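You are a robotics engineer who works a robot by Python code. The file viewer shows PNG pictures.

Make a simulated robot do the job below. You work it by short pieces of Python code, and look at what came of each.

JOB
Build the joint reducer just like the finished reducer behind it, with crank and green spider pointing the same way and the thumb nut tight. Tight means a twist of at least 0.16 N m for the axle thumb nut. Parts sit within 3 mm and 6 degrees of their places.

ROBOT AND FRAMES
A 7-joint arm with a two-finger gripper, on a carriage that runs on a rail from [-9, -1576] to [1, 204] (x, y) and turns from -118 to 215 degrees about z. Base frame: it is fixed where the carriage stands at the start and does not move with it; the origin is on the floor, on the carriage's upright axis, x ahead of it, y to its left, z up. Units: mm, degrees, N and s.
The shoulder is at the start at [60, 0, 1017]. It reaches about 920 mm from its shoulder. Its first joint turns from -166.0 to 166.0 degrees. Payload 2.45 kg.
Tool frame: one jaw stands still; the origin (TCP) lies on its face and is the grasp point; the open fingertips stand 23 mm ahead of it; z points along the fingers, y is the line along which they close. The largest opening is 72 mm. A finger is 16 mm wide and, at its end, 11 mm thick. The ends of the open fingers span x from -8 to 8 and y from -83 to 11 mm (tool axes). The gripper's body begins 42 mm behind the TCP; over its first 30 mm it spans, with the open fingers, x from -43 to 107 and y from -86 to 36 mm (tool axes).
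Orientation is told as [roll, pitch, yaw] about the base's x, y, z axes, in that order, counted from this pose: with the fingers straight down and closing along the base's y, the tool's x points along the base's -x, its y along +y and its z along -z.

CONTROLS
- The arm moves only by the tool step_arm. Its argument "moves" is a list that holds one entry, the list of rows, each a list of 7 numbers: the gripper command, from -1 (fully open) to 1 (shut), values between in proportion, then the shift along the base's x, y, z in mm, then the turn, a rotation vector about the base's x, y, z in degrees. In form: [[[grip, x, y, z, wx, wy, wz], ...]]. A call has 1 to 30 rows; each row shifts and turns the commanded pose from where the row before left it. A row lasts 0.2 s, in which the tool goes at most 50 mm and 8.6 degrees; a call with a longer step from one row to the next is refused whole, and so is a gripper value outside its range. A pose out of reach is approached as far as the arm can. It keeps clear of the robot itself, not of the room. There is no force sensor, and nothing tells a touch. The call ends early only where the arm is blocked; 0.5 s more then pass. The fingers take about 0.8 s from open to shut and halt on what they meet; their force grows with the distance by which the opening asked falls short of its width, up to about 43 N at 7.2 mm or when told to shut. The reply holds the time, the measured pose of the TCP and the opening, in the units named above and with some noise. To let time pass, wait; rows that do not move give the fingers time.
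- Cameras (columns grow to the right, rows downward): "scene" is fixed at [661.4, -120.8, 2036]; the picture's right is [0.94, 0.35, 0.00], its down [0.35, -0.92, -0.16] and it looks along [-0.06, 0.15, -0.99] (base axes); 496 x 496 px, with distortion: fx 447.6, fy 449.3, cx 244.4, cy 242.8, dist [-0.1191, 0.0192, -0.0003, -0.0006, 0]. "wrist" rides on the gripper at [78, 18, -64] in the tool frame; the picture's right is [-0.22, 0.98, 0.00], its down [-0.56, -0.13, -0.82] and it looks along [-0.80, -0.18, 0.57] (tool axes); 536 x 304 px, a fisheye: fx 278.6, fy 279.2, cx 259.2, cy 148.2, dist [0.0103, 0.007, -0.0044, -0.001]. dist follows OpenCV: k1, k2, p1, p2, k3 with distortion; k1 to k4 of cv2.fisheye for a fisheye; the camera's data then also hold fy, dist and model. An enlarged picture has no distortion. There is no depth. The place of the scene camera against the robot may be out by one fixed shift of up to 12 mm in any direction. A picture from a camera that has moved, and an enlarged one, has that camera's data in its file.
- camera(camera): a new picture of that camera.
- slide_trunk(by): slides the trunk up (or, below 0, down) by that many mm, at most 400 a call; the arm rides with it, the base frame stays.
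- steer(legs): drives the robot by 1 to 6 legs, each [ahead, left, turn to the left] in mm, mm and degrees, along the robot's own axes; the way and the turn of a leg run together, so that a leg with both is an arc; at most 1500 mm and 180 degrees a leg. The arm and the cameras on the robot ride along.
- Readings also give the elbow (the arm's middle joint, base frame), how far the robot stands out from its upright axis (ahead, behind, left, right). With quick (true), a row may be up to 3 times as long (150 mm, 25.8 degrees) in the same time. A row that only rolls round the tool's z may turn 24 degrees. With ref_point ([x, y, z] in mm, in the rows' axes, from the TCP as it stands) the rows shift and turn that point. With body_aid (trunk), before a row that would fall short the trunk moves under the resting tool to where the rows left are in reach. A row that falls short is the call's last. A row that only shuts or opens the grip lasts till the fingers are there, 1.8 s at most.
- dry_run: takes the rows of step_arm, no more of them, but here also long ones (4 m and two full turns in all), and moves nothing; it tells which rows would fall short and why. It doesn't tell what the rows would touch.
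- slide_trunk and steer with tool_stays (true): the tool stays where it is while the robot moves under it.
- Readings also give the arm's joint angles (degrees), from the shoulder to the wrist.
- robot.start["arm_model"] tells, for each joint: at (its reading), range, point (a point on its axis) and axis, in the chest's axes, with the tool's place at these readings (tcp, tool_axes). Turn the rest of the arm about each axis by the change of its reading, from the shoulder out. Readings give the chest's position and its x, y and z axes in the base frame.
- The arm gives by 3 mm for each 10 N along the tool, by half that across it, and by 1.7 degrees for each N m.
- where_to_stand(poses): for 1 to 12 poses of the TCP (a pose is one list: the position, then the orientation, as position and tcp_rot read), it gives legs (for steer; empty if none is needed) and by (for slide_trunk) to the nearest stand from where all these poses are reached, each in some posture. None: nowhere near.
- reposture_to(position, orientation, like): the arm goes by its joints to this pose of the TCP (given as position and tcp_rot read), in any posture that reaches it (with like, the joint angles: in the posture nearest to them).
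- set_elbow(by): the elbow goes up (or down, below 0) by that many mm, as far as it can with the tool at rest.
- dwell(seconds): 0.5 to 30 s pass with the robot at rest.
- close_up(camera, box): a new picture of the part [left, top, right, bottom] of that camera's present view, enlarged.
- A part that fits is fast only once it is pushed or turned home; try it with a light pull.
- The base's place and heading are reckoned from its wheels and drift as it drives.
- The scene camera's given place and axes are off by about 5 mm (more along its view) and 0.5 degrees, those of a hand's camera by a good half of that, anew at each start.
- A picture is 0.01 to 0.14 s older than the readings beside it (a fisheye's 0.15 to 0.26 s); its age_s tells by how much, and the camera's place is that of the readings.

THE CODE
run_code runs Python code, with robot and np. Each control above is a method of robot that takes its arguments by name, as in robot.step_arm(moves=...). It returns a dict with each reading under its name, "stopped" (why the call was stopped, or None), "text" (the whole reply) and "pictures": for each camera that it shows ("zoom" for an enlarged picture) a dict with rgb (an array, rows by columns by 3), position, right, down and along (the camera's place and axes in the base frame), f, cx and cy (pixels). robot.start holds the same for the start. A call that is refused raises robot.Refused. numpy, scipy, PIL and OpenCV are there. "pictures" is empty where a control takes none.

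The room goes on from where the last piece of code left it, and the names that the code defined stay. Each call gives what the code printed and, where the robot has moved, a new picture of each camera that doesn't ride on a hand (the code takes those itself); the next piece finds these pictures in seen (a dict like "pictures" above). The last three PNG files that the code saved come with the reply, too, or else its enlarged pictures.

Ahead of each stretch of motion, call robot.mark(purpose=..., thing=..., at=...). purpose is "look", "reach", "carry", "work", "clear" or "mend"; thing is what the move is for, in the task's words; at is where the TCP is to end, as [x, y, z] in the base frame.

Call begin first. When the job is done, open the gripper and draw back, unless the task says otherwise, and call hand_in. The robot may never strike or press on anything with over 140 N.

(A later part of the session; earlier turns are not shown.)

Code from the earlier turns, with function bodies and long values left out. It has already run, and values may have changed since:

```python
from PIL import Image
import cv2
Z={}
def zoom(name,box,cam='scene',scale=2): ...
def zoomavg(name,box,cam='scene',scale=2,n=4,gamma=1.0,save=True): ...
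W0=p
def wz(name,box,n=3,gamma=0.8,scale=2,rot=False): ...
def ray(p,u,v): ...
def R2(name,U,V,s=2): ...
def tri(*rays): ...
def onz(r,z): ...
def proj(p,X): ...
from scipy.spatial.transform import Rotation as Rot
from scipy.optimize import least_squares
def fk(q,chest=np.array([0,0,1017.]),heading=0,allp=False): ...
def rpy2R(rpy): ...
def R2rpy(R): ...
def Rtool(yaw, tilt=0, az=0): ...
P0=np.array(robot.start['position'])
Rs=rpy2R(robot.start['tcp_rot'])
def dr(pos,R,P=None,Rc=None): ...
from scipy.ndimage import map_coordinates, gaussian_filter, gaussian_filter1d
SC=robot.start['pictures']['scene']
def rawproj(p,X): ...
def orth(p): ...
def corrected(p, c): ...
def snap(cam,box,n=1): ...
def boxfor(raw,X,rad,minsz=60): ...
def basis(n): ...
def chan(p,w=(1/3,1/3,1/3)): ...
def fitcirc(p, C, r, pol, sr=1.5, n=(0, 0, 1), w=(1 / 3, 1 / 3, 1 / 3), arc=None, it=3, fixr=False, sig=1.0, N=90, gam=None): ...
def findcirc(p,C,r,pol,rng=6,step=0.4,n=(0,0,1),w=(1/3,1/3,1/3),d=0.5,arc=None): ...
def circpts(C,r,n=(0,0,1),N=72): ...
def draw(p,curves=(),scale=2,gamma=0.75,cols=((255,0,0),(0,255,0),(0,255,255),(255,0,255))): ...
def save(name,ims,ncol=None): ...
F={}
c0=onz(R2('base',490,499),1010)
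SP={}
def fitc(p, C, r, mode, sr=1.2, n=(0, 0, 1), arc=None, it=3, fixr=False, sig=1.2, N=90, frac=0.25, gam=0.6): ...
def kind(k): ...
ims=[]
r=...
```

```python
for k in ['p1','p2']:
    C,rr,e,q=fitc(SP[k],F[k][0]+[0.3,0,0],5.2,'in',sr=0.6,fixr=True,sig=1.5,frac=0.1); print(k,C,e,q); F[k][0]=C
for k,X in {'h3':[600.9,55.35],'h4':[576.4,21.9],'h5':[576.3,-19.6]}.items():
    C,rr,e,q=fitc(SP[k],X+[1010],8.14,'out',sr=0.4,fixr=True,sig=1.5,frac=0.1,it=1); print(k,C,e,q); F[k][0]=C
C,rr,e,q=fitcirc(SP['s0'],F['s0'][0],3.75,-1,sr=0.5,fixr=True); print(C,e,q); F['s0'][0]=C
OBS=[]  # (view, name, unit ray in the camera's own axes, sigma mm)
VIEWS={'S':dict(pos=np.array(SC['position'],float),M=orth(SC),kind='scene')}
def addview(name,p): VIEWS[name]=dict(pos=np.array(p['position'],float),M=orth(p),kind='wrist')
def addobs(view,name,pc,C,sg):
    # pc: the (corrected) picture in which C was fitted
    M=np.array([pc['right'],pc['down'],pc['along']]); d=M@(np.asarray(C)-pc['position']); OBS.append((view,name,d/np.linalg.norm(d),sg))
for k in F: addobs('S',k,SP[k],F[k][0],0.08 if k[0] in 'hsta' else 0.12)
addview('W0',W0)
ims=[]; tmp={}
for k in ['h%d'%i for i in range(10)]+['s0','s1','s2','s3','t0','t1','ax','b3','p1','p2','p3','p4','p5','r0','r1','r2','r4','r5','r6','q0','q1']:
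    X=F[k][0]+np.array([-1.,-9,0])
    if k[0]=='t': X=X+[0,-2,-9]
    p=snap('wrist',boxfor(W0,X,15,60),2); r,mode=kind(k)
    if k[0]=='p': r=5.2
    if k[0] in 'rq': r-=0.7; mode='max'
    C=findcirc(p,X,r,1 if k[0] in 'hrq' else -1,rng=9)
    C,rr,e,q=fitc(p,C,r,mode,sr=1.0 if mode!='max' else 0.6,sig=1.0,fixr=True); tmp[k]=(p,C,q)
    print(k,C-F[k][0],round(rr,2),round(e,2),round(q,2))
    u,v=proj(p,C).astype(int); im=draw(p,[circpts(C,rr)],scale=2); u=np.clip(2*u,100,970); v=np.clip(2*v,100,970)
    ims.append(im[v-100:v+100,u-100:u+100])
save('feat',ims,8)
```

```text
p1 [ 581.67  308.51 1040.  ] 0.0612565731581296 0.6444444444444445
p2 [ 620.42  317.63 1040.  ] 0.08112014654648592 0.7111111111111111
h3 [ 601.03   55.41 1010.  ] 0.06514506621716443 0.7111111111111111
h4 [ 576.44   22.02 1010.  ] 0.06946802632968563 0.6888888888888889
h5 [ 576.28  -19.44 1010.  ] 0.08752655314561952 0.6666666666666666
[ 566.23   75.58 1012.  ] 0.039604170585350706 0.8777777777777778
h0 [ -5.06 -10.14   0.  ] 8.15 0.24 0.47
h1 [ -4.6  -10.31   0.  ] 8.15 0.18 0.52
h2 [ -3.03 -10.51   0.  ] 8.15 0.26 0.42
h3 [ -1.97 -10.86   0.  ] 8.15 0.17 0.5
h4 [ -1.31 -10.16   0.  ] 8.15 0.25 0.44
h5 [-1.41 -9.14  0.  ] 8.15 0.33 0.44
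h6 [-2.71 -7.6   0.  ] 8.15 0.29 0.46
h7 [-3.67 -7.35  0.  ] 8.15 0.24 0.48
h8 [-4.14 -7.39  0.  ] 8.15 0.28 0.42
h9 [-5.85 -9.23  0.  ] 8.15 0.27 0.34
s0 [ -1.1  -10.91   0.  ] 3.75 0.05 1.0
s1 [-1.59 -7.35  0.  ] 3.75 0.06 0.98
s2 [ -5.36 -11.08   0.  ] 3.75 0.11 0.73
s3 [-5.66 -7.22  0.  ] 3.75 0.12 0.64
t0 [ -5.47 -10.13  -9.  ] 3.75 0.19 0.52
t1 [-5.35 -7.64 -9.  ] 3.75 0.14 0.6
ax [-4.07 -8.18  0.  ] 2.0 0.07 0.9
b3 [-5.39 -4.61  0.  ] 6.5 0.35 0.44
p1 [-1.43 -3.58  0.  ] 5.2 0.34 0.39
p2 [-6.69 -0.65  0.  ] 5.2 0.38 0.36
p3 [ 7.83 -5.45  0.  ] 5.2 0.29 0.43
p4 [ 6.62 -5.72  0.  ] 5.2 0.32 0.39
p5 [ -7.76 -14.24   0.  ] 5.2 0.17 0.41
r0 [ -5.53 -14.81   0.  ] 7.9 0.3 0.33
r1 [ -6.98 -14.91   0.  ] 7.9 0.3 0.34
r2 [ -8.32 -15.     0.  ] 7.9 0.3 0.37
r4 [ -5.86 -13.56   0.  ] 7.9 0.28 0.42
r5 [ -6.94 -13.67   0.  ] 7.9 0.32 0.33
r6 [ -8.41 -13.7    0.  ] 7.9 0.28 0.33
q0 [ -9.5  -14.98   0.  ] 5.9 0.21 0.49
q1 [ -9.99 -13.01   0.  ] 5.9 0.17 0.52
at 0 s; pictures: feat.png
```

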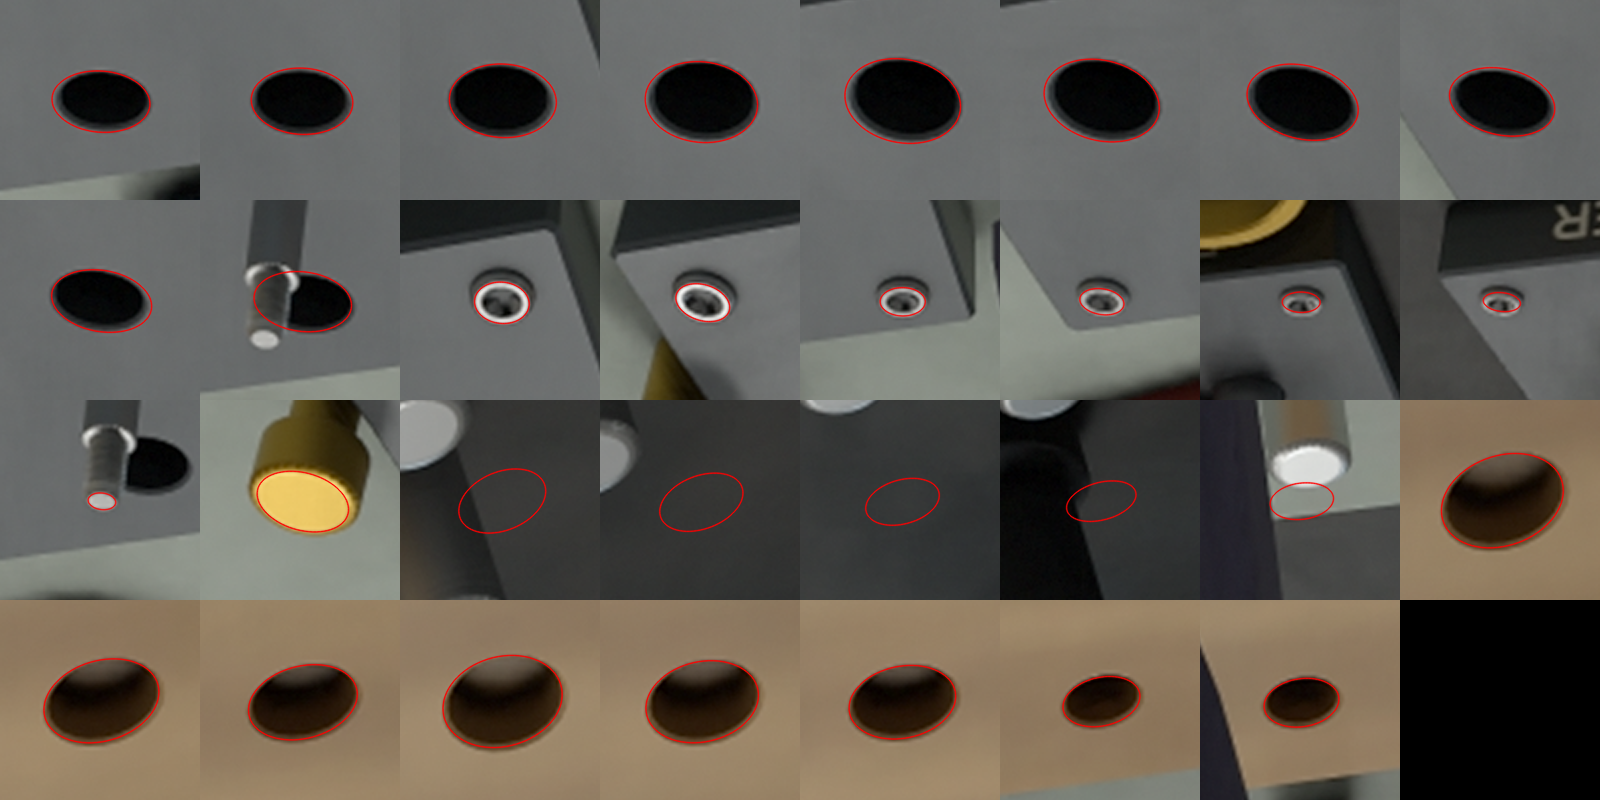

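```python
def group(k):
    if k[0] in 'hsp' and k[1:].isdigit(): 
        if k in('p1','p2','p3','p4'): return 'pT'
        return k[0]
    if k[0] in 'rq' and k[1:].isdigit(): return 'r'
    if k[0]=='t' and k[1:].isdigit(): return 't'
    if k in('b1','b2','b3'): return 'b'
    return k
CS=np.zeros(6); CW=np.zeros(6); DV={}; PT={k:np.array(F[k][0]) for k in F}
SIGV=(0.5,0.12); EXTRA=[]
def vpose(v,cs,cw,dv):
    V=VIEWS[v]; M=V['M']; pos=V['pos']
    c=cs if V['kind']=='scene' else cw
    pos=pos+M@c[:3]; M=M@Rot.from_rotvec(np.radians(c[3:])).as_matrix()
    if V['kind']!='scene':
        # reading noise: shift, and a turn about the TCP
        Rn=Rot.from_rotvec(np.radians(dv[3:])).as_matrix(); T=V.get('tcp',pos)
        pos=T+Rn@(pos-T)+dv[:3]; M=Rn@M
    return pos,M
def BA(verbose=True):
    global CS,CW,DV,PT,BARES
    names=sorted({o[1] for o in OBS}); groups=sorted({group(k) for k in names}); vs=[v for v in VIEWS if VIEWS[v]['kind']!='scene']
    ni={k:i for i,k in enumerate(names)}; gi=np.array([groups.index(group(k)) for k in names])
    x0=np.concatenate([CS,CW]+[DV.get(v,np.zeros(6)) for v in vs]+[PT[k][:2] for k in names]+[[np.mean([PT[k][2] for k in names if group(k)==g]) for g in groups]])
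    zg=x0[-len(groups):].copy()
    byv={v:[o for o in OBS if o[0]==v] for v in VIEWS}
    arr={v:(np.array([ni[o[1]] for o in L],int),np.array([o[2] for o in L]),np.array([o[3] for o in L])) for v,L in byv.items() if L}
    def unpack(x):
        dv={v:x[12+6*i:18+6*i] for i,v in enumerate(vs)}; n0=12+6*len(vs)
        P=np.c_[x[n0:n0+2*len(names)].reshape(-1,2),x[n0+2*len(names):][gi]]
        return x[:6],x[6:12],dv,P
    def res(x,det=False):
        cs,cw,dv,P=unpack(x); out=[]; D={}
        for v,(ii,d,sg) in arr.items():
            pos,M=vpose(v,cs,cw,dv.get(v)); q=(P[ii]-pos)@M
            e=np.cross(q,d); D[v]=np.linalg.norm(e,axis=1); e=e/sg[:,None]
            m=np.linalg.norm(e,axis=1,keepdims=True); e=e*np.sqrt(np.log1p((m/2.5)**2+1e-12)*2.5**2)/np.maximum(m,2.5e-6)
            out.append(e.ravel())
        if det: return D
        out+=[cs[:3]/8,cs[3:]/0.4,cw[:3]/2,cw[3:]/0.25]+[np.r_[dv[v][:3]/SIGV[0],dv[v][3:]/SIGV[1]] for v in vs]
        out.append((x[-len(groups):]-zg)/50)
        h=P[[ni['h%d'%i] for i in range(10)]]; c=h.mean(0); z=(h[:,0]-c[0])+1j*(h[:,1]-c[1]); z=z*np.exp(-1j*np.radians(36*np.arange(10))); z=z-z.mean()
        out+=[z.real/0.02,z.imag/0.02,(P[ni['ax'],:2]-c[:2])/0.03]
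        for nm in 'st':
            s=P[[ni[nm+i] for i in '2013']]; z=s[:,0]+1j*s[:,1]; zc=z.mean(); z=(z-zc)*np.exp(-1j*np.pi/2*np.arange(4)); 
            if nm=='s': rs=abs(z.mean()); out.append(np.array([zc.real-c[0],zc.imag-c[1]])/0.03)
            else: out.append([(abs(z.mean())-rs)/0.02])
            z=z-z.mean(); out+=[z.real/0.02,z.imag/0.02]
        for f in EXTRA: out.append(np.atleast_1d(f(cs,cw,dv,P,ni)))
        return np.concatenate(out)
    o=least_squares(res,x0,method='lm'); CS,CW,DV,P=unpack(o.x); BARES=o
    for k in names: PT[k]=P[ni[k]]
    if verbose:
        sd=np.sqrt(np.diag(np.linalg.inv(o.jac.T@o.jac)))
        print('CS',CS,sd[:6],'shift',VIEWS['S']['M']@CS[:3]); print('CW',CW,sd[6:12])
        D=res(o.x,True)
        for v in D: print(v,len(D[v]),'med %.2f max %.2f'%(np.median(D[v]),D[v].max()),byv[v][D[v].argmax()][1],DV.get(v))
        print({g:(round(z,1),round(s,1)) for g,z,s in zip(groups,o.x[-len(groups):].tolist(),sd[-len(groups):].tolist())}, 'ax',PT['ax'],sd[12+6*len(vs)+2*ni['ax']:][:2])
def cpic(p,v):
    pos,M=vpose(v,CS,CW,DV.get(v,np.zeros(6))); q=dict(p); q['position']=pos; q['right'],q['down'],q['along']=M.T; return q
for k,(p,C,q) in tmp.items():
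    if k[0]!='p' and k!='h9': addobs('W0',k,p,C,0.25)
BA()
for rep in range(2):
    OBS[:]=[o for o in OBS if o[0]!='W0']; ims=[]
    for k in tmp:
        if k=='h9': continue
        r,mode=kind(k); X=PT[k].copy()
        p=cpic(tmp[k][0],'W0')
        if k[0]=='p':
            r=5.2
            if rep==0:
                X=onz(ray(cpic(SP[k],'S'),*proj(SP[k],F[k][0])),PT['h0'][2]+22); p=snap('wrist',boxfor(cpic(W0,'W0'),X,15,60),2); tmp[k]=(p,0,0); p=cpic(p,'W0'); X=findcirc(p,X,r,-1,rng=9); PT[k]=X
        if k[0] in 'rq': r-=0.7; mode='max'
        C,rr,e,q=fitc(p,X,r,mode,sr=1.2 if mode!='max' else 0.7,sig=1.0)
        if rep: print(k,C-PT[k],round(rr,2),round(e,2),round(q,2))
        addobs('W0',k,p,C,0.2)
        u,v=proj(p,C).astype(int); im=draw(p,[circpts(C,rr)],scale=2); u=np.clip(2*u,100,970); v=np.clip(2*v,100,970)
        ims.append(im[v-100:v+100,u-100:u+100])
    BA()
save('feat',ims,8)
```

```text
CS [ 5.45  8.6  10.59 -0.3  -0.28  0.09] [4.05 4.15 6.48 0.07 0.07 0.22] shift [  7.5   -4.41 -11.83]
CW [ 0.17  0.36 -0.88 -0.21  0.   -0.02] [1.95 1.98 1.94 0.13 0.19 0.16]
S 43 med 0.02 max 0.11 s1 None
W0 25 med 0.15 max 0.56 h8 [-0.03  0.02  0.05 -0.01 -0.05  0.  ]
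{'ax': (1065.2, 4.5), 'b': (1018.5, 4.9), 'h': (1006.5, 5.0), 'p': (1040.0, 50.0), 'pT': (1040.0, 50.0), 'r': (1001.9, 5.1), 's': (1008.4, 5.0), 't': (1001.8, 5.1)} ax [ 644.97  -11.34 1065.24] [4.61 3.14]
CS [ 5.62  8.82 10.21 -0.29 -0.27  0.12] [4.02 4.11 6.45 0.06 0.07 0.22] shift [  7.76  -4.62 -11.49]
CW [ 0.18  0.31 -0.86 -0.2   0.01 -0.03] [1.95 1.98 1.94 0.12 0.18 0.15]
S 43 med 0.03 max 0.11 h6 None
W0 30 med 0.08 max 0.30 s0 [-0.03  0.02  0.05 -0.01 -0.04  0.01]
{'ax': (1065.0, 4.4), 'b': (1018.0, 4.8), 'h': (1006.3, 4.9), 'p': (1028.2, 4.8), 'pT': (1022.4, 4.8), 'r': (1000.9, 5.0), 's': (1007.7, 4.9), 't': (1001.3, 5.0)} ax [ 645.28  -11.25 1065.  ] [4.58 3.12]
h0 [-0.07  0.02  0.  ] 7.82 0.12 0.7
h1 [-0.06  0.    0.  ] 7.91 0.08 0.79
h2 [-0.09  0.02  0.  ] 7.91 0.06 0.89
h3 [-0.05 -0.01  0.  ] 7.9 0.08 0.87
h4 [-0.01  0.03  0.  ] 7.91 0.09 0.86
h5 [ 0.08 -0.01  0.  ] 7.93 0.06 0.83
h6 [ 0.07 -0.02  0.  ] 7.95 0.09 0.77
h7 [ 0.1  -0.04  0.  ] 7.9 0.1 0.72
h8 [0.14 0.   0.  ] 7.85 0.11 0.72
s0 [-0.09  0.3   0.  ] 3.29 0.11 0.63
s1 [0.01 0.16 0.  ] 3.31 0.14 0.64
s2 [-0.1   0.22  0.  ] 3.25 0.2 0.5
s3 [-0.25 -0.03  0.  ] 3.32 0.18 0.57
t0 [-0.3  -0.09  0.  ] 3.53 0.18 0.51
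t1 [0.25 0.06 0.  ] 3.73 0.23 0.49
ax [0.06 0.04 0.  ] 2.02 0.08 0.89
b3 [-0.01 -0.14  0.  ] 6.85 0.14 0.59
p1 [-0.21  0.04  0.  ] 5.21 0.15 0.56
p2 [-0.13  0.17  0.  ] 5.35 0.14 0.56
p3 [0.27 0.01 0.  ] 5.47 0.17 0.57
p4 [0.3  0.04 0.  ] 5.52 0.22 0.46
p5 [-0.18 -0.27  0.  ] 5.7 0.16 0.58
r0 [-0.08 -0.05  0.  ] 7.79 0.07 0.93
r1 [-0.04 -0.02  0.  ] 7.76 0.06 0.91
r2 [-0.   -0.05  0.  ] 7.74 0.05 0.94
r4 [-0.08 -0.01  0.  ] 7.78 0.04 0.99
r5 [ 0.02 -0.01  0.  ] 7.76 0.04 1.0
r6 [-0.06 -0.03  0.  ] 7.77 0.07 0.88
q0 [0.22 0.03 0.  ] 5.67 0.06 0.87
q1 [-0.04  0.01  0.  ] 5.67 0.09 0.86
CS [ 5.8   8.72  9.9  -0.3  -0.27  0.13] [4.02 4.11 6.45 0.06 0.07 0.22] shift [  7.91  -4.51 -11.17]
CW [ 0.17  0.27 -0.85 -0.17  0.03 -0.01] [1.95 1.98 1.94 0.12 0.18 0.15]
S 43 med 0.03 max 0.11 h6 None
W0 30 med 0.07 max 0.30 p5 [-0.03  0.02  0.04 -0.01 -0.04  0.01]
{'ax': (1064.3, 4.4), 'b': (1017.3, 4.8), 'h': (1005.5, 5.0), 'p': (1027.5, 4.8), 'pT': (1021.7, 4.8), 'r': (1000.3, 5.0), 's': (1006.8, 4.9), 't': (1000.4, 5.0)} ax [ 645.47  -11.1  1064.32] [4.58 3.12]
at 0 s; pictures: feat.png
```

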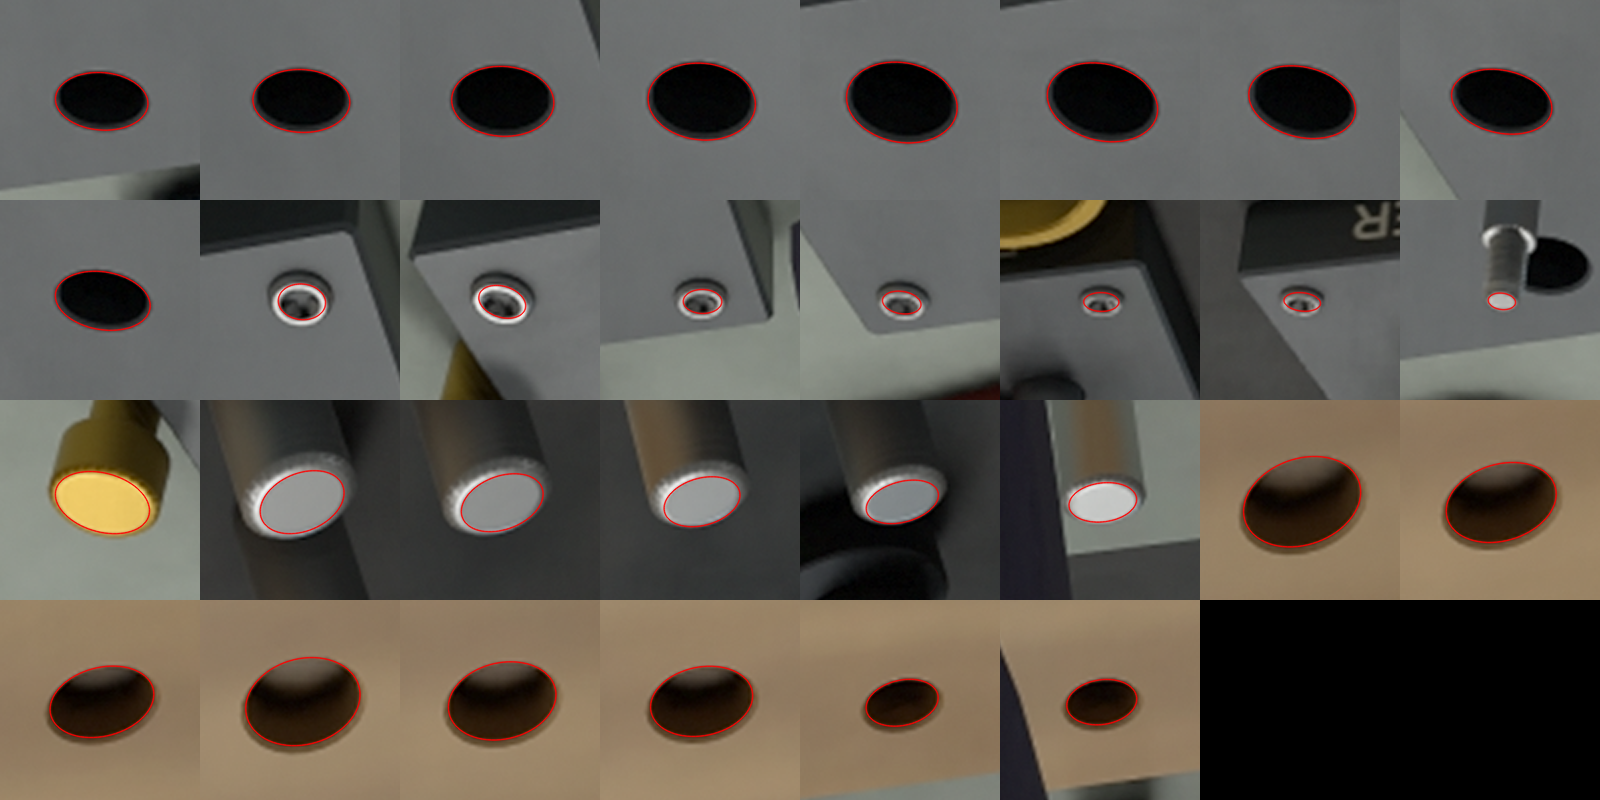

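```python
def RC(name,U,V,view,s=2): return ray(cpic(Z[name],view),(U+0.5)/s-0.5,(V+0.5)/s-0.5)
ZP=PT['h0'][2]; print('ZP',ZP,'R',np.linalg.norm(PT['h0'][:2]-PT['ax'][:2]),'ang',np.degrees(np.arctan2(*(PT['h2']-PT['h7'])[1::-1])))
rc=np.mean([PT['t%d'%i] for i in range(4)],0); print('ref centre',rc,np.degrees(np.arctan2(*(PT['t0']+PT['t2']-PT['t1']-PT['t3'])[1::-1])))
ZR=ZP+PT['t0'][2]-PT['s0'][2]
def T2(lbl,a,b,z0):
    X,e=tri(RC(*a,'S'),RC(*b,'W0')); print(lbl,X,'rel z %.1f'%(X[2]-z0),'e %.2f'%e[0]); return X
T2('nut',('small',128,619),('w_ref',672,236),ZP)
T2('ring',('small',336,696),('w_ref',733,347),ZP)
T2('knob',('crankz',324,829),('w_ref',100,436),ZP)
T2('crankhole',('crankz',447,282),('w_ref',357,303),ZP)
T2('cam top',('cam',601,376),('w_pins',563,971),ZP)
T2('mat corner',('pins',835,551),('w_pins',290,926),ZP)
T2('refnut',('refc',494,450),('w_ref',603,820),ZR)
T2('refknob',('refc',366,910),('w_ref',369,877),ZR)
T2('refpin',('ref',286,308),('w_ref',770,612),ZR)
T2('refpin',('ref',229,475),('w_ref',618,579),ZR)
T2('refpin',('ref',281,649),('w_ref',461,597),ZR)
T2('refbrass',('refc',170,487),('w_ref',504,668),ZR)
T2('refbrass',('refc',517,189),('w_ref',745,704),ZR)
for l,a,b in [('disc c',(544,632),(516,660)),('dA',(390,549),(447,602)),('dB',(693,531),(682,681)),('dC',(549,818),(417,698)),('sp',(204,446),(374,437)),('sp',(466,283),(680,510))]:
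    T2(l,('disc',*a),('w_disc',*b),ZP)
W0c=cpic(W0,'W0'); SCc=cpic(SC,'S')
p=snap('wrist',boxfor(W0c,rc+[0,0,35],50,30),4); Z['w_ref2']=p; save('a',draw(p,gamma=0.6))
p=snap('wrist',boxfor(W0c,[817,335,1005],35,20),4); Z['w_cam']=p; save('b',draw(p,gamma=0.4))
p=snap('wrist',boxfor(W0c,[790,8,995],40,20),4); Z['w_nut']=p; save('c',draw(p,gamma=0.6))
```

```text
ZP 1005.5028484056729 R 66.5727837610239 ang 89.66988190939672
ref centre [ 937.24  -53.64 1000.38] 89.70251490044754
nut [ 769.24    9.64 1002.02] rel z -3.5 e 0.12
ring [821.64  10.15 997.96] rel z -7.5 e 0.03
knob [ 790.39 -135.6  1022.54] rel z 17.0 e 0.04
crankhole [785.83 -72.15 996.97] rel z -8.5 e 0.11
cam top [ 818.97  335.52 1026.71] rel z 21.2 e 0.17
mat corner [841.08 273.93 986.41] rel z -19.1 e 0.01
refnut [ 937.22  -53.69 1061.64] rel z 62.6 e 0.02
refknob [ 937.18 -117.26 1071.46] rel z 72.4 e 0.06
refpin [ 881.01  -14.89 1030.65] rel z 31.6 e 19.60
refpin [ 884.59  -55.86 1014.32] rel z 15.3 e 18.99
refpin [ 908.18  -97.8  1003.2 ] rel z 4.1 e 10.00
refbrass [ 905.06  -72.26 1031.56] rel z 32.5 e 0.17
refbrass [ 937.43  -16.2  1031.81] rel z 32.7 e 0.01
disc c [ 810.98 -260.74 1003.75] rel z -1.8 e 0.14
dA [ 774.78 -255.42 1011.15] rel z 5.7 e 0.02
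dB [ 833.67 -231.29  999.85] rel z -5.7 e 0.18
dC [ 824.88 -295.28 1001.29] rel z -4.2 e 0.01
sp [ 732.66 -251.67  995.91] rel z -9.6 e 0.09
sp [ 772.77 -200.97  995.76] rel z -9.7 e 0.02
at 0 s; pictures: a.png, b.png, c.png
```

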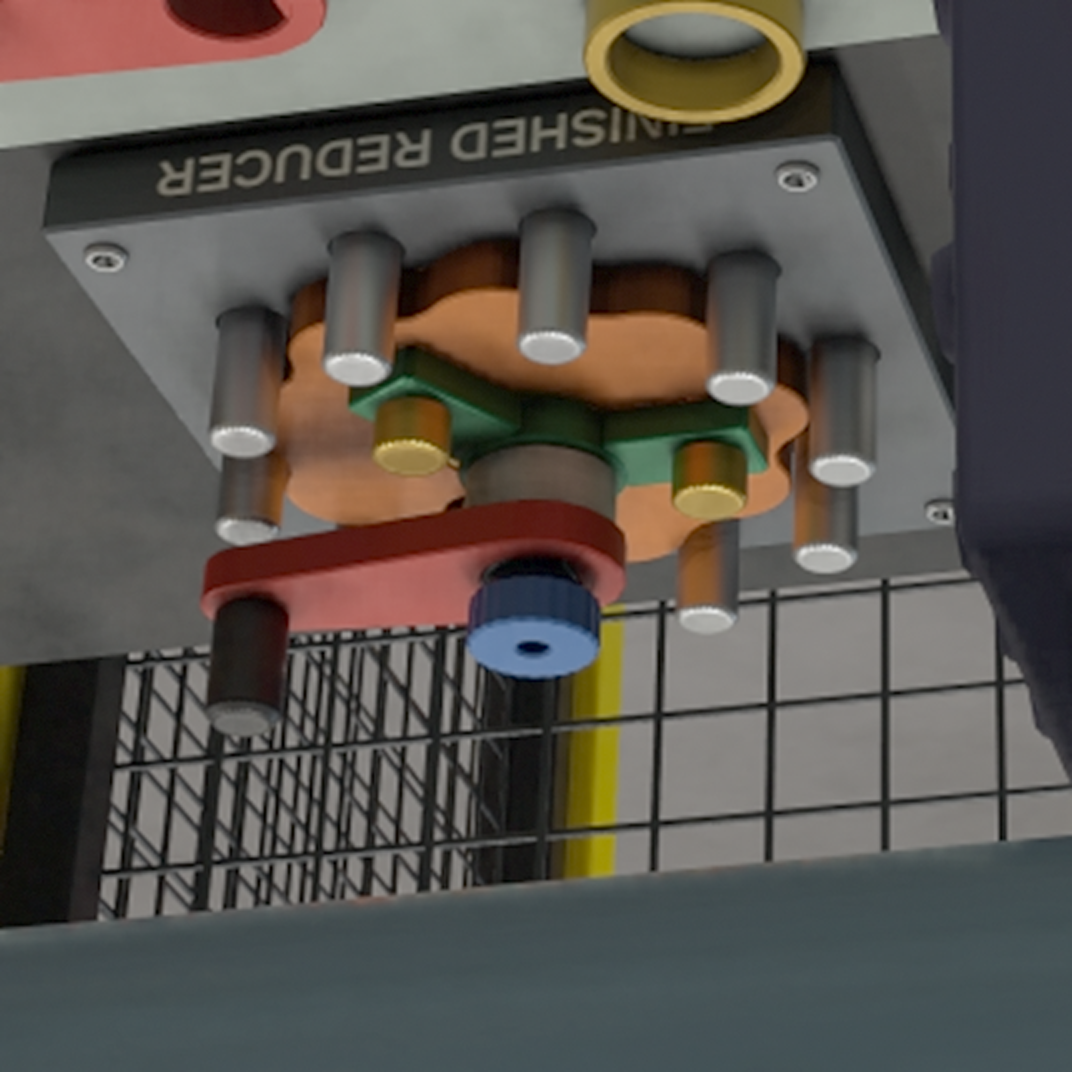

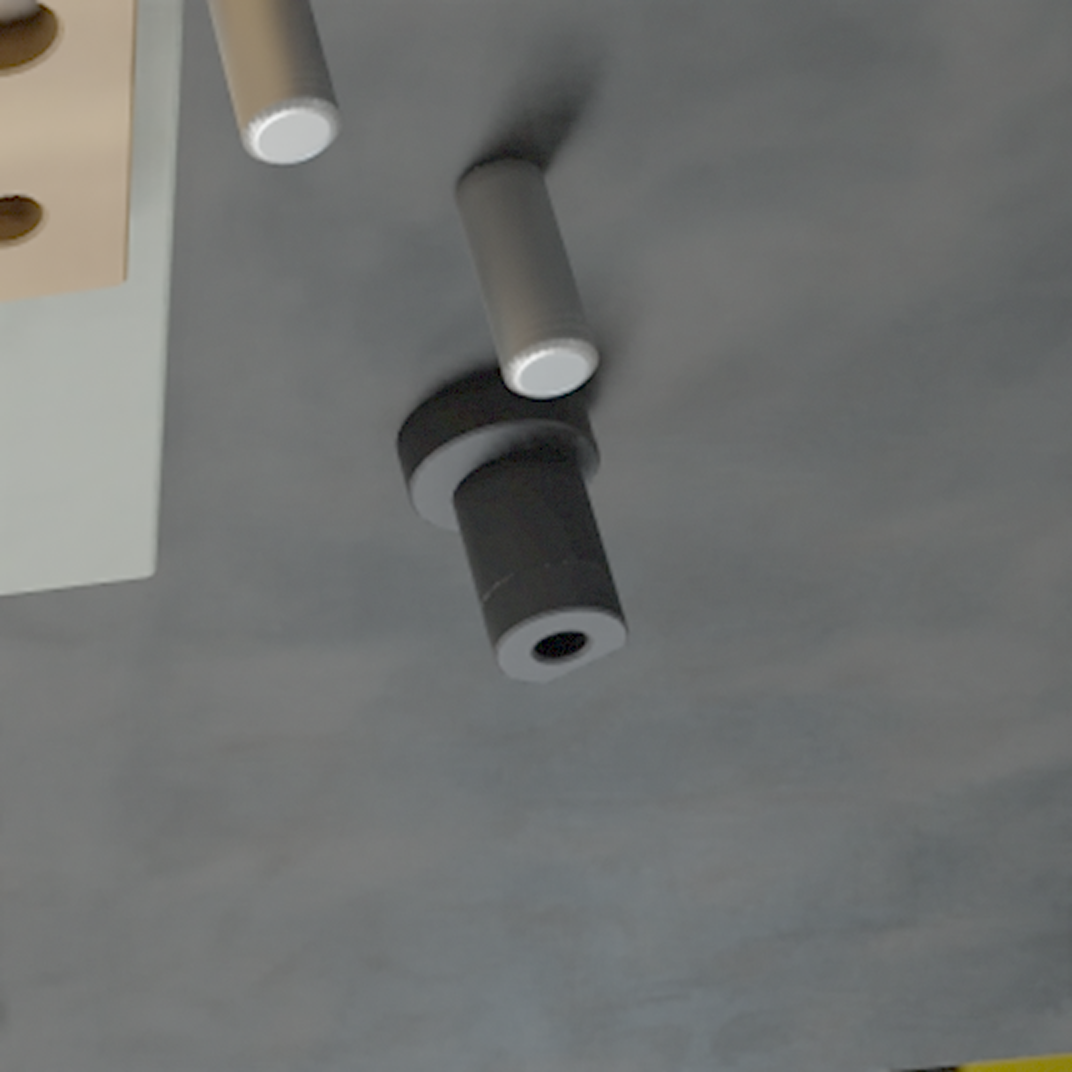

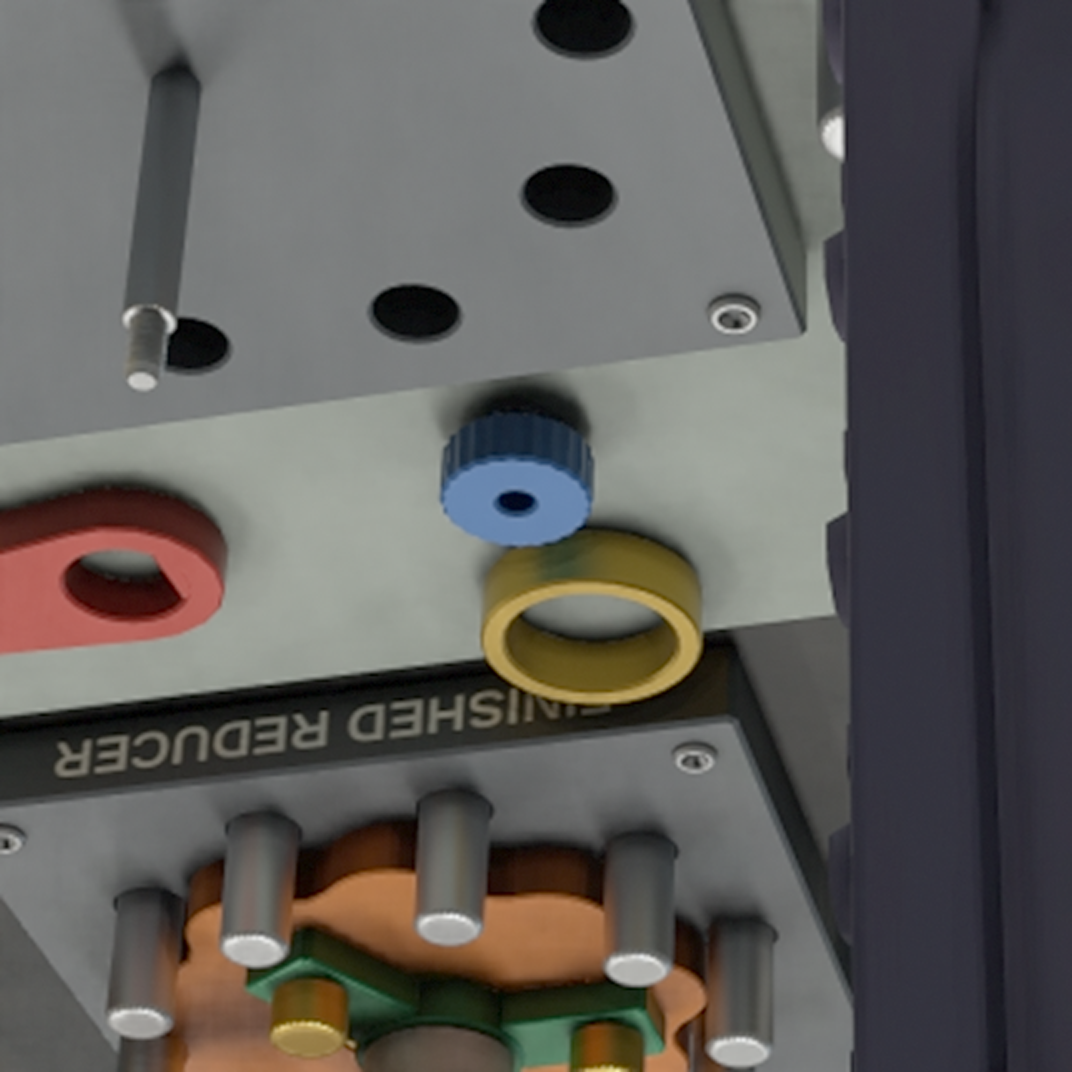

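```python
ZM=ZP-19.1; ZT=ZM-6.1
def SS(X,rad,n=3): return cpic(snap('scene',boxfor(SCc,X,rad,40),n),'S')
def fc(lbl,p,X,r,mode='max',sr=1.2,**k):
    C,rr,e,q=fitc(p,X,r,mode,sr=sr,**k); print(lbl,C,'r %.2f e %.2f q %.2f'%(rr,e,q)); return C,rr
ims=[]
# cam
X=np.array([818.97,335.52,1026.71]); p=SS(X-[3,3,15],25,6); Pcam=p
a=fc('cam bore',p,X,4.3,'max',sr=0.8); b=fc('cam top',p,X,10.2,'max',arc=(95,345)); 
e=fc('cam ecc',p,[X[0]-3.3,X[1]-2.7,ZT+11.6],15.8,'max',arc=(150,330),sr=1.5)
s=fc('cam shaft foot',p,[X[0],X[1],ZT+11.6],10.5,'max',arc=(170,310),sr=1.5)
ims.append(draw(p,[circpts(*c) for c in (a,b,e,s)],scale=1,gamma=0.4))
X=np.array([821.64,10.15,997.96]); p=SS(X,28); a=fc('yel in',p,X,17,'out');b=fc('yel out',p,X,20.8,'in'); b2=fc('yel out',p,X,21.2,'out'); ims.append(draw(p,[circpts(*c) for c in (a,b)],scale=1))
X=onz(RC('small',860,602,'S'),ZT+15); p=SS(X,25); a=fc('wh in',p,X,11.5,'out');b=fc('wh out',p,X,16,'in'); ims.append(draw(p,[circpts(*c) for c in (a,b)]+[circpts(b[0]-[0,0,15],b[1]+.3)],scale=1))
X=np.array([769.24,9.64,1002.02]); p=SS(X,20); a=fc('nut in',p,X,3.9,'out');b=fc('nut out',p,X,13.7,'max'); a2=fc('nut bore',p,X,3,'in',sr=0.7); ims.append(draw(p,[circpts(*c) for c in (a,b)],scale=1))
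X=onz(RC('crankz',447,282,'S'),ZM+9.6); p=SS(X,25); a=fc('crank in',p,X,12,'out');b=fc('crank out',p,X,19,'in',arc=(0,180)); ims.append(draw(p,[circpts(*c) for c in (a,b)],scale=1))
X=np.array([790.39,-135.6,1022.54]); p=SS(X,20); a=fc('knob',p,X,6,'max');b=fc('knob out',p,X-[0,0,1.5],8.2,'max'); ims.append(draw(p,[circpts(*c) for c in (a,b)],scale=1))
save('a',ims,3)
```

```text
cam bore [ 818.73  335.5  1026.71] r 4.50 e 0.04 q 0.88
cam top [ 819.02  335.49 1026.71] r 10.95 e 0.10 q 0.69
cam ecc [815.39 333.26 991.9 ] r 16.34 e 0.03 q 0.88
cam shaft foot [818.77 335.88 991.9 ] r 11.10 e 0.05 q 0.77
yel in [821.58  10.2  997.96] r 17.36 e 0.02 q 1.00
yel out [821.59  10.2  997.96] r 20.80 e 0.03 q 1.00
yel out [821.56  10.54 997.96] r 21.06 e 0.10 q 0.67
wh in [931.84  75.54 995.3 ] r 12.03 e 0.08 q 0.73
wh out [931.8   75.63 995.3 ] r 15.89 e 0.08 q 0.79
nut in [ 769.59    9.74 1002.02] r 4.13 e 0.03 q 1.00
nut out [ 769.9     9.87 1002.02] r 13.38 e 0.15 q 0.64
nut bore [ 768.68    8.66 1002.02] r 2.71 e 0.09 q 0.67
crank in [786.1  -72.14 996.  ] r 12.34 e 0.04 q 0.98
crank out [786.07 -72.19 996.  ] r 18.14 e 0.06 q 0.99
knob [ 790.37 -135.63 1022.54] r 5.63 e 0.03 q 1.00
knob out [ 790.1  -135.58 1021.04] r 8.14 e 0.03 q 0.93
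at 0 s; pictures: a.png
```

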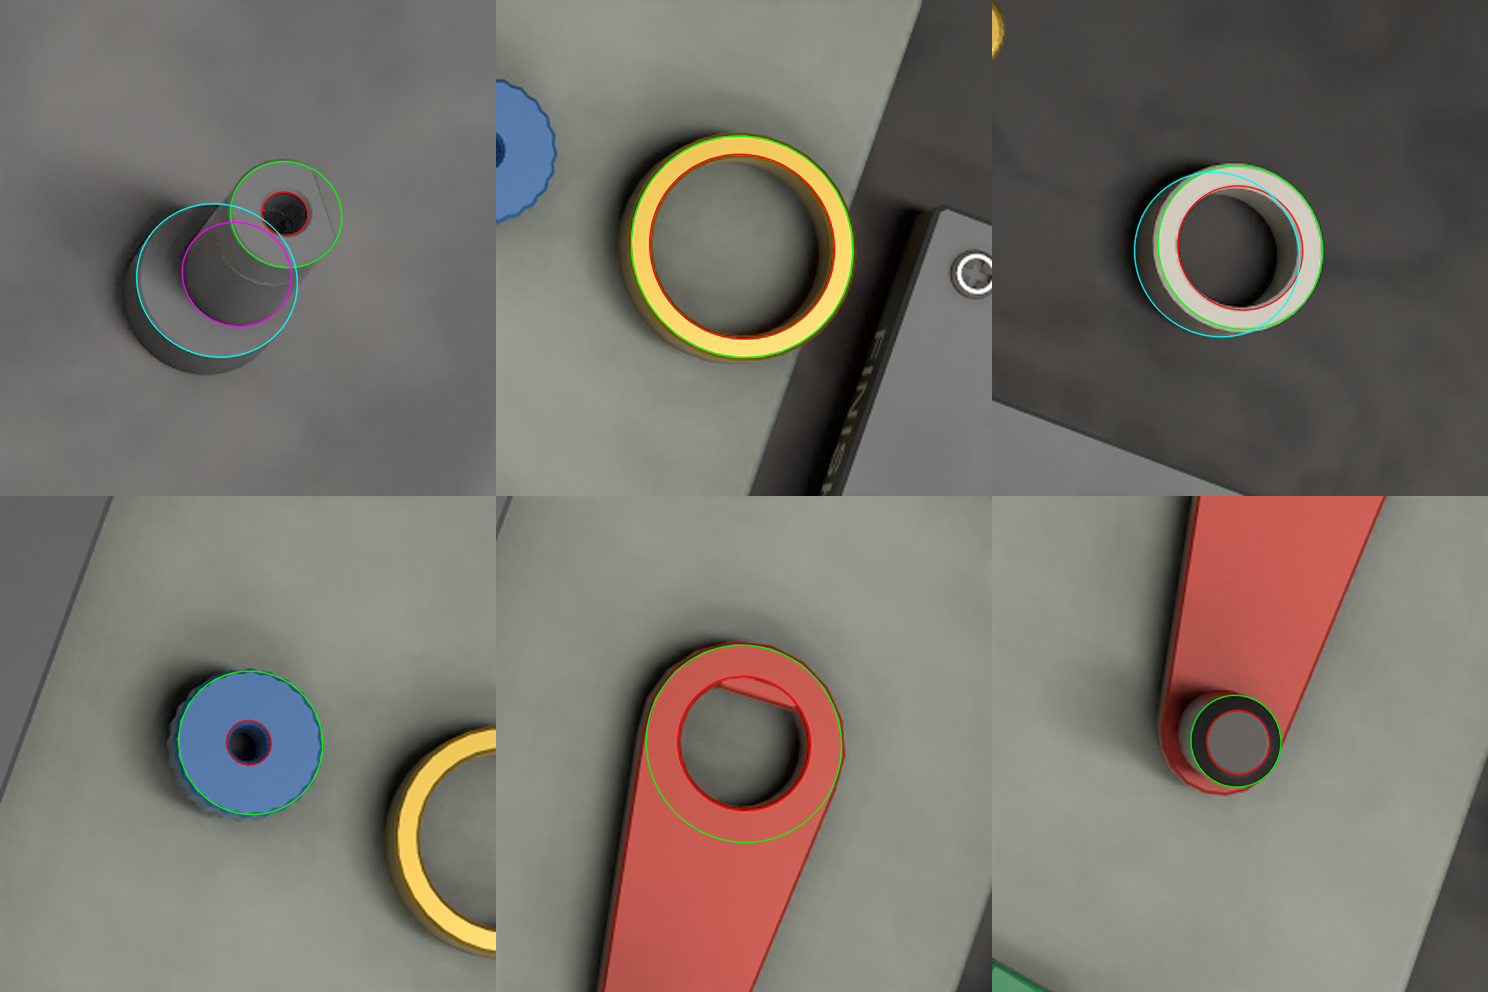

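```python
X=onz(RC('small',860,602,'S'),ZT+15); p=cpic(snap('scene',boxfor(SCc,X,20,20),6),'S'); Pwh=p
save('a',draw(p,gamma=0.55))
p=cpic(Z['w_ref2'],'W0'); c=np.array([rc[0],rc[1],ZR]); up=np.array([0,0,1.])
cur=[circpts(c+up*21.2,16.2),circpts(c+up*36.3,18.4),circpts(c+up*45.9,18.4),circpts(c+up*62.6,13.7),circpts(c+up*51,13.7),circpts(c+up*11.6,18.)]
for k in range(10):
    a=np.radians(17.7+36*k); cur.append(circpts(c+66.57*np.array([np.cos(a),np.sin(a),0])+up*27,5.2))
save('b',draw(p,cur,gamma=0.6))
p=cpic(snap('scene',boxfor(SCc,c+up*25,35,20),6),'S')
save('c',draw(p,gamma=0.5))
```

```text
at 0 s; pictures: a.png, b.png, c.png
```

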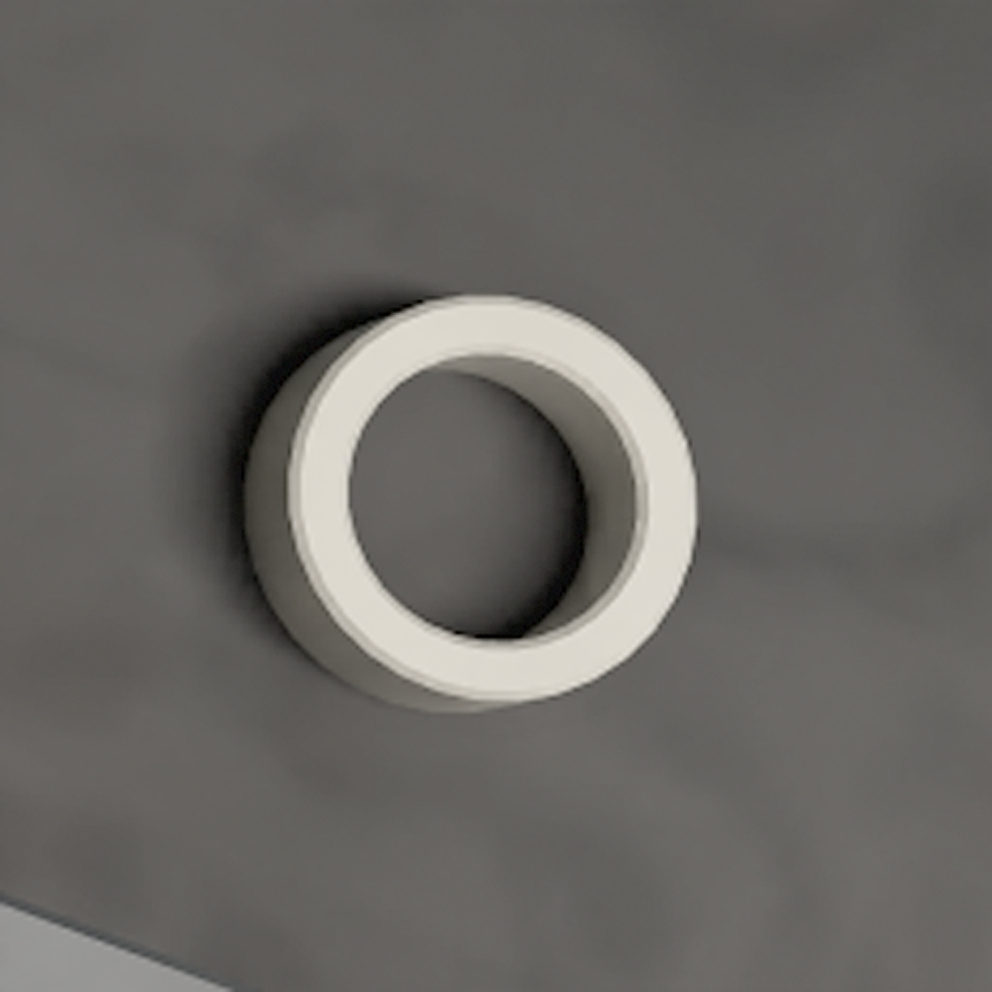

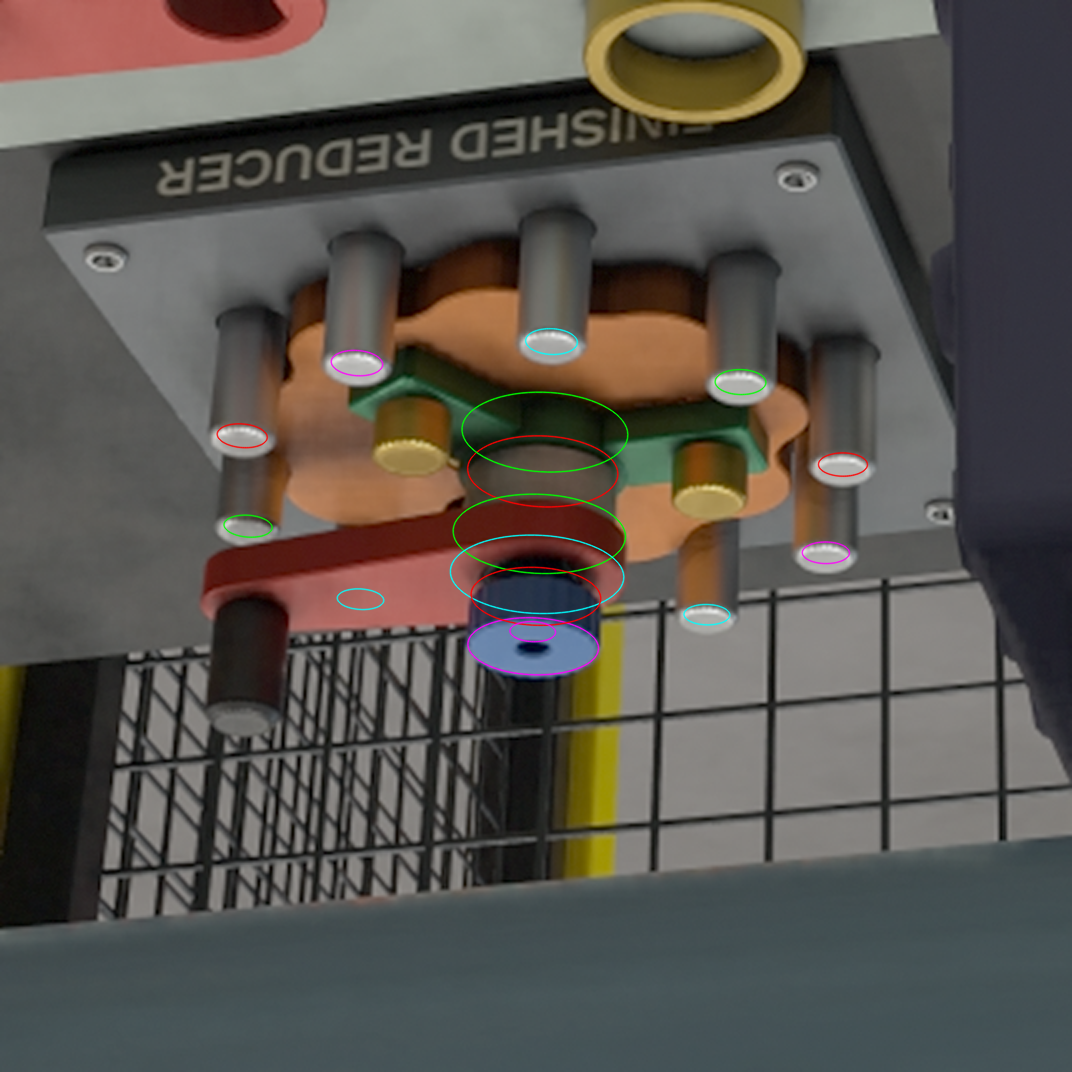

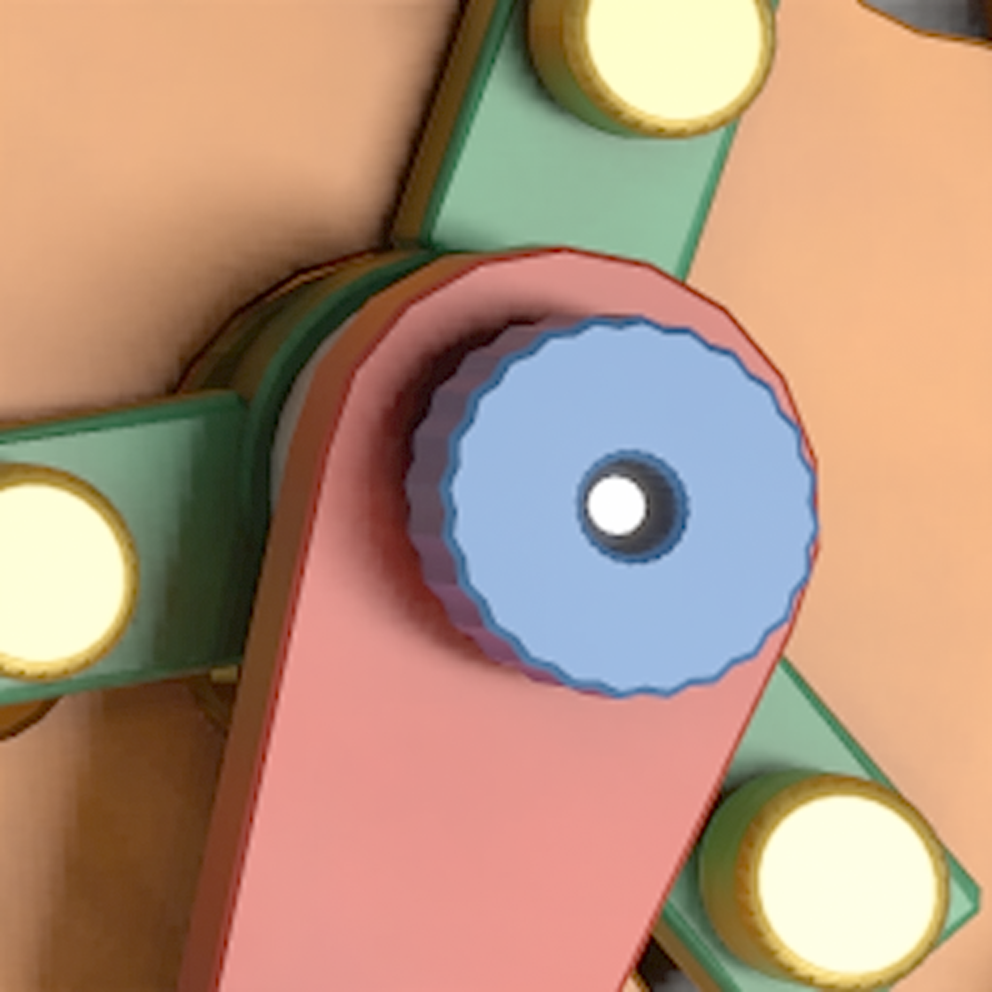

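```python
def ik(T,R,q0=None,chest=np.array([0,0,1107.]),heading=0):
    T=np.array(T,float)
    if q0 is None:
        az=np.degrees(np.arctan2(T[1]-chest[1],T[0]-60)); q0=np.array([-az,50,0,60,-35,100,0.])
        y=R[:,1]; yaw=np.degrees(np.arctan2(-y[0],y[1])); q0[6]=((-(yaw-az)-35+180)%360)-180
    def f(q):
        t,r=fk(q,chest,heading); return np.r_[t-T,Rot.from_matrix(r@R.T).as_rotvec(degrees=True)*3,q[2]*0.5]
    lo=[-164,-84,-147,2,-164,-164,-400]; hi=[164,118,147,147,164,164,400]
    o=least_squares(f,np.clip(q0,np.array(lo)+.1,np.array(hi)-.1),bounds=(lo,hi)); return o.x,np.linalg.norm(o.fun[:6])
def wristdist(T,R,chest=np.array([0,0,1107.])): return np.linalg.norm(np.array(T)-R[:,2]*181.6-chest-[60,0,0])
for l,T,R in [('plate0',[645,-11,1050],Rtool(0)),('plate90',[645,-11,1050],Rtool(90)),('plate-90',[645,-11,1050],Rtool(-90)),('plate180',[645,-11,1050],Rtool(180)),
 ('cam0',[812,330,1030],Rtool(24,32,24)),('cam180',[812,330,1030],Rtool(204,32,24)),('camplace',[645,-11,1055],Rtool(204+51,32,75)),
 ('yel',[818,-10,1012],Rtool(180,14,0)),('white',[920,60,1003],Rtool(180,48,0)),('whiteplace',[630,-25,1050],Rtool(210,48,30)),('disc',[745,-252,1025],Rtool(81)),('disc2',[745,-252,1025],Rtool(-99))]:
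    q,e=ik(T,R); print(l,q,round(e,1),round(wristdist(T,R)))
# fingers in the hand camera
Tc=np.array(robot.start['position']); Rc=rpy2R(robot.start['tcp_rot'])
M=orth(W0); print('mount pos',Rc.T@(W0['position']-Tc),'axes',(Rc.T@M).T.round(4).tolist())
p=snap('wrist',[230,40,340,150],4); Z['fing']=p
def tool2(P,T=Tc,R=Rc): return np.asarray(P,float)@R.T+T
Tn=W0['position']-Rc@np.array([78,18,-64.])
cur=[tool2([[8,0,-42],[8,0,23],[-8,0,23],[-8,0,-42]],Tn),tool2([[8,0,23],[8,11,23],[8,11,-42]],Tn)]
save('a',draw(p,cur,gamma=0.45))
p=snap('wrist',[50,80,190,220],4); Z['fing2']=p
cur=[tool2([[8,-72,-42],[8,-72,23],[-8,-72,23],[-8,-72,-42]],Tn),tool2([[8,-72,23],[8,-83,23],[8,-83,-42]],Tn)]
save('b',draw(p,cur,gamma=0.45))
```

```text
plate0 [  1.07  41.47   0.    83.46 -17.52  64.54 -18.6 ] 0.0 598
plate90 [   1.07   41.47    0.     83.47  -17.52   64.53 -108.61] 0.0 598
plate-90 [  1.07  41.48   0.    83.45 -17.52  64.54  71.39] 0.0 598
plate180 [  1.08  41.47  -0.    83.46 -17.52  64.54 161.39] 0.0 598
cam0 [-23.66  72.59  -0.    25.55 -15.33  58.27 -16.03] 0.0 729
cam180 [-23.65  72.59  -0.    25.55 -15.33  58.27 163.97] 0.0 729
camplace [10.51 41.22  0.   88.6  22.75 64.35 51.9 ] 0.0 579
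yel [  0.8   67.67  -0.    35.71 -20.35  73.78 158.54] 0.0 719
white [ -4.73  76.52  -0.    27.25 -15.8   33.07 181.2 ] 0.0 728
whiteplace [ 11.53  33.51   0.   113.98  93.53  35.16  35.9 ] 0.0 467
disc [  20.2    76.83   -0.     12.13  -35.72  110.36 -136.92] 1.8 737
disc2 [ 20.2   76.83  -0.    12.13 -35.71 110.34  43.09] 1.8 737
mount pos [ 78.4  19.  -62.4] axes [[-0.2173, 0.9761, -0.0001], [-0.5597, -0.1247, -0.8192], [-0.7997, -0.1779, 0.5735]]
at 0 s; pictures: a.png, b.png
```

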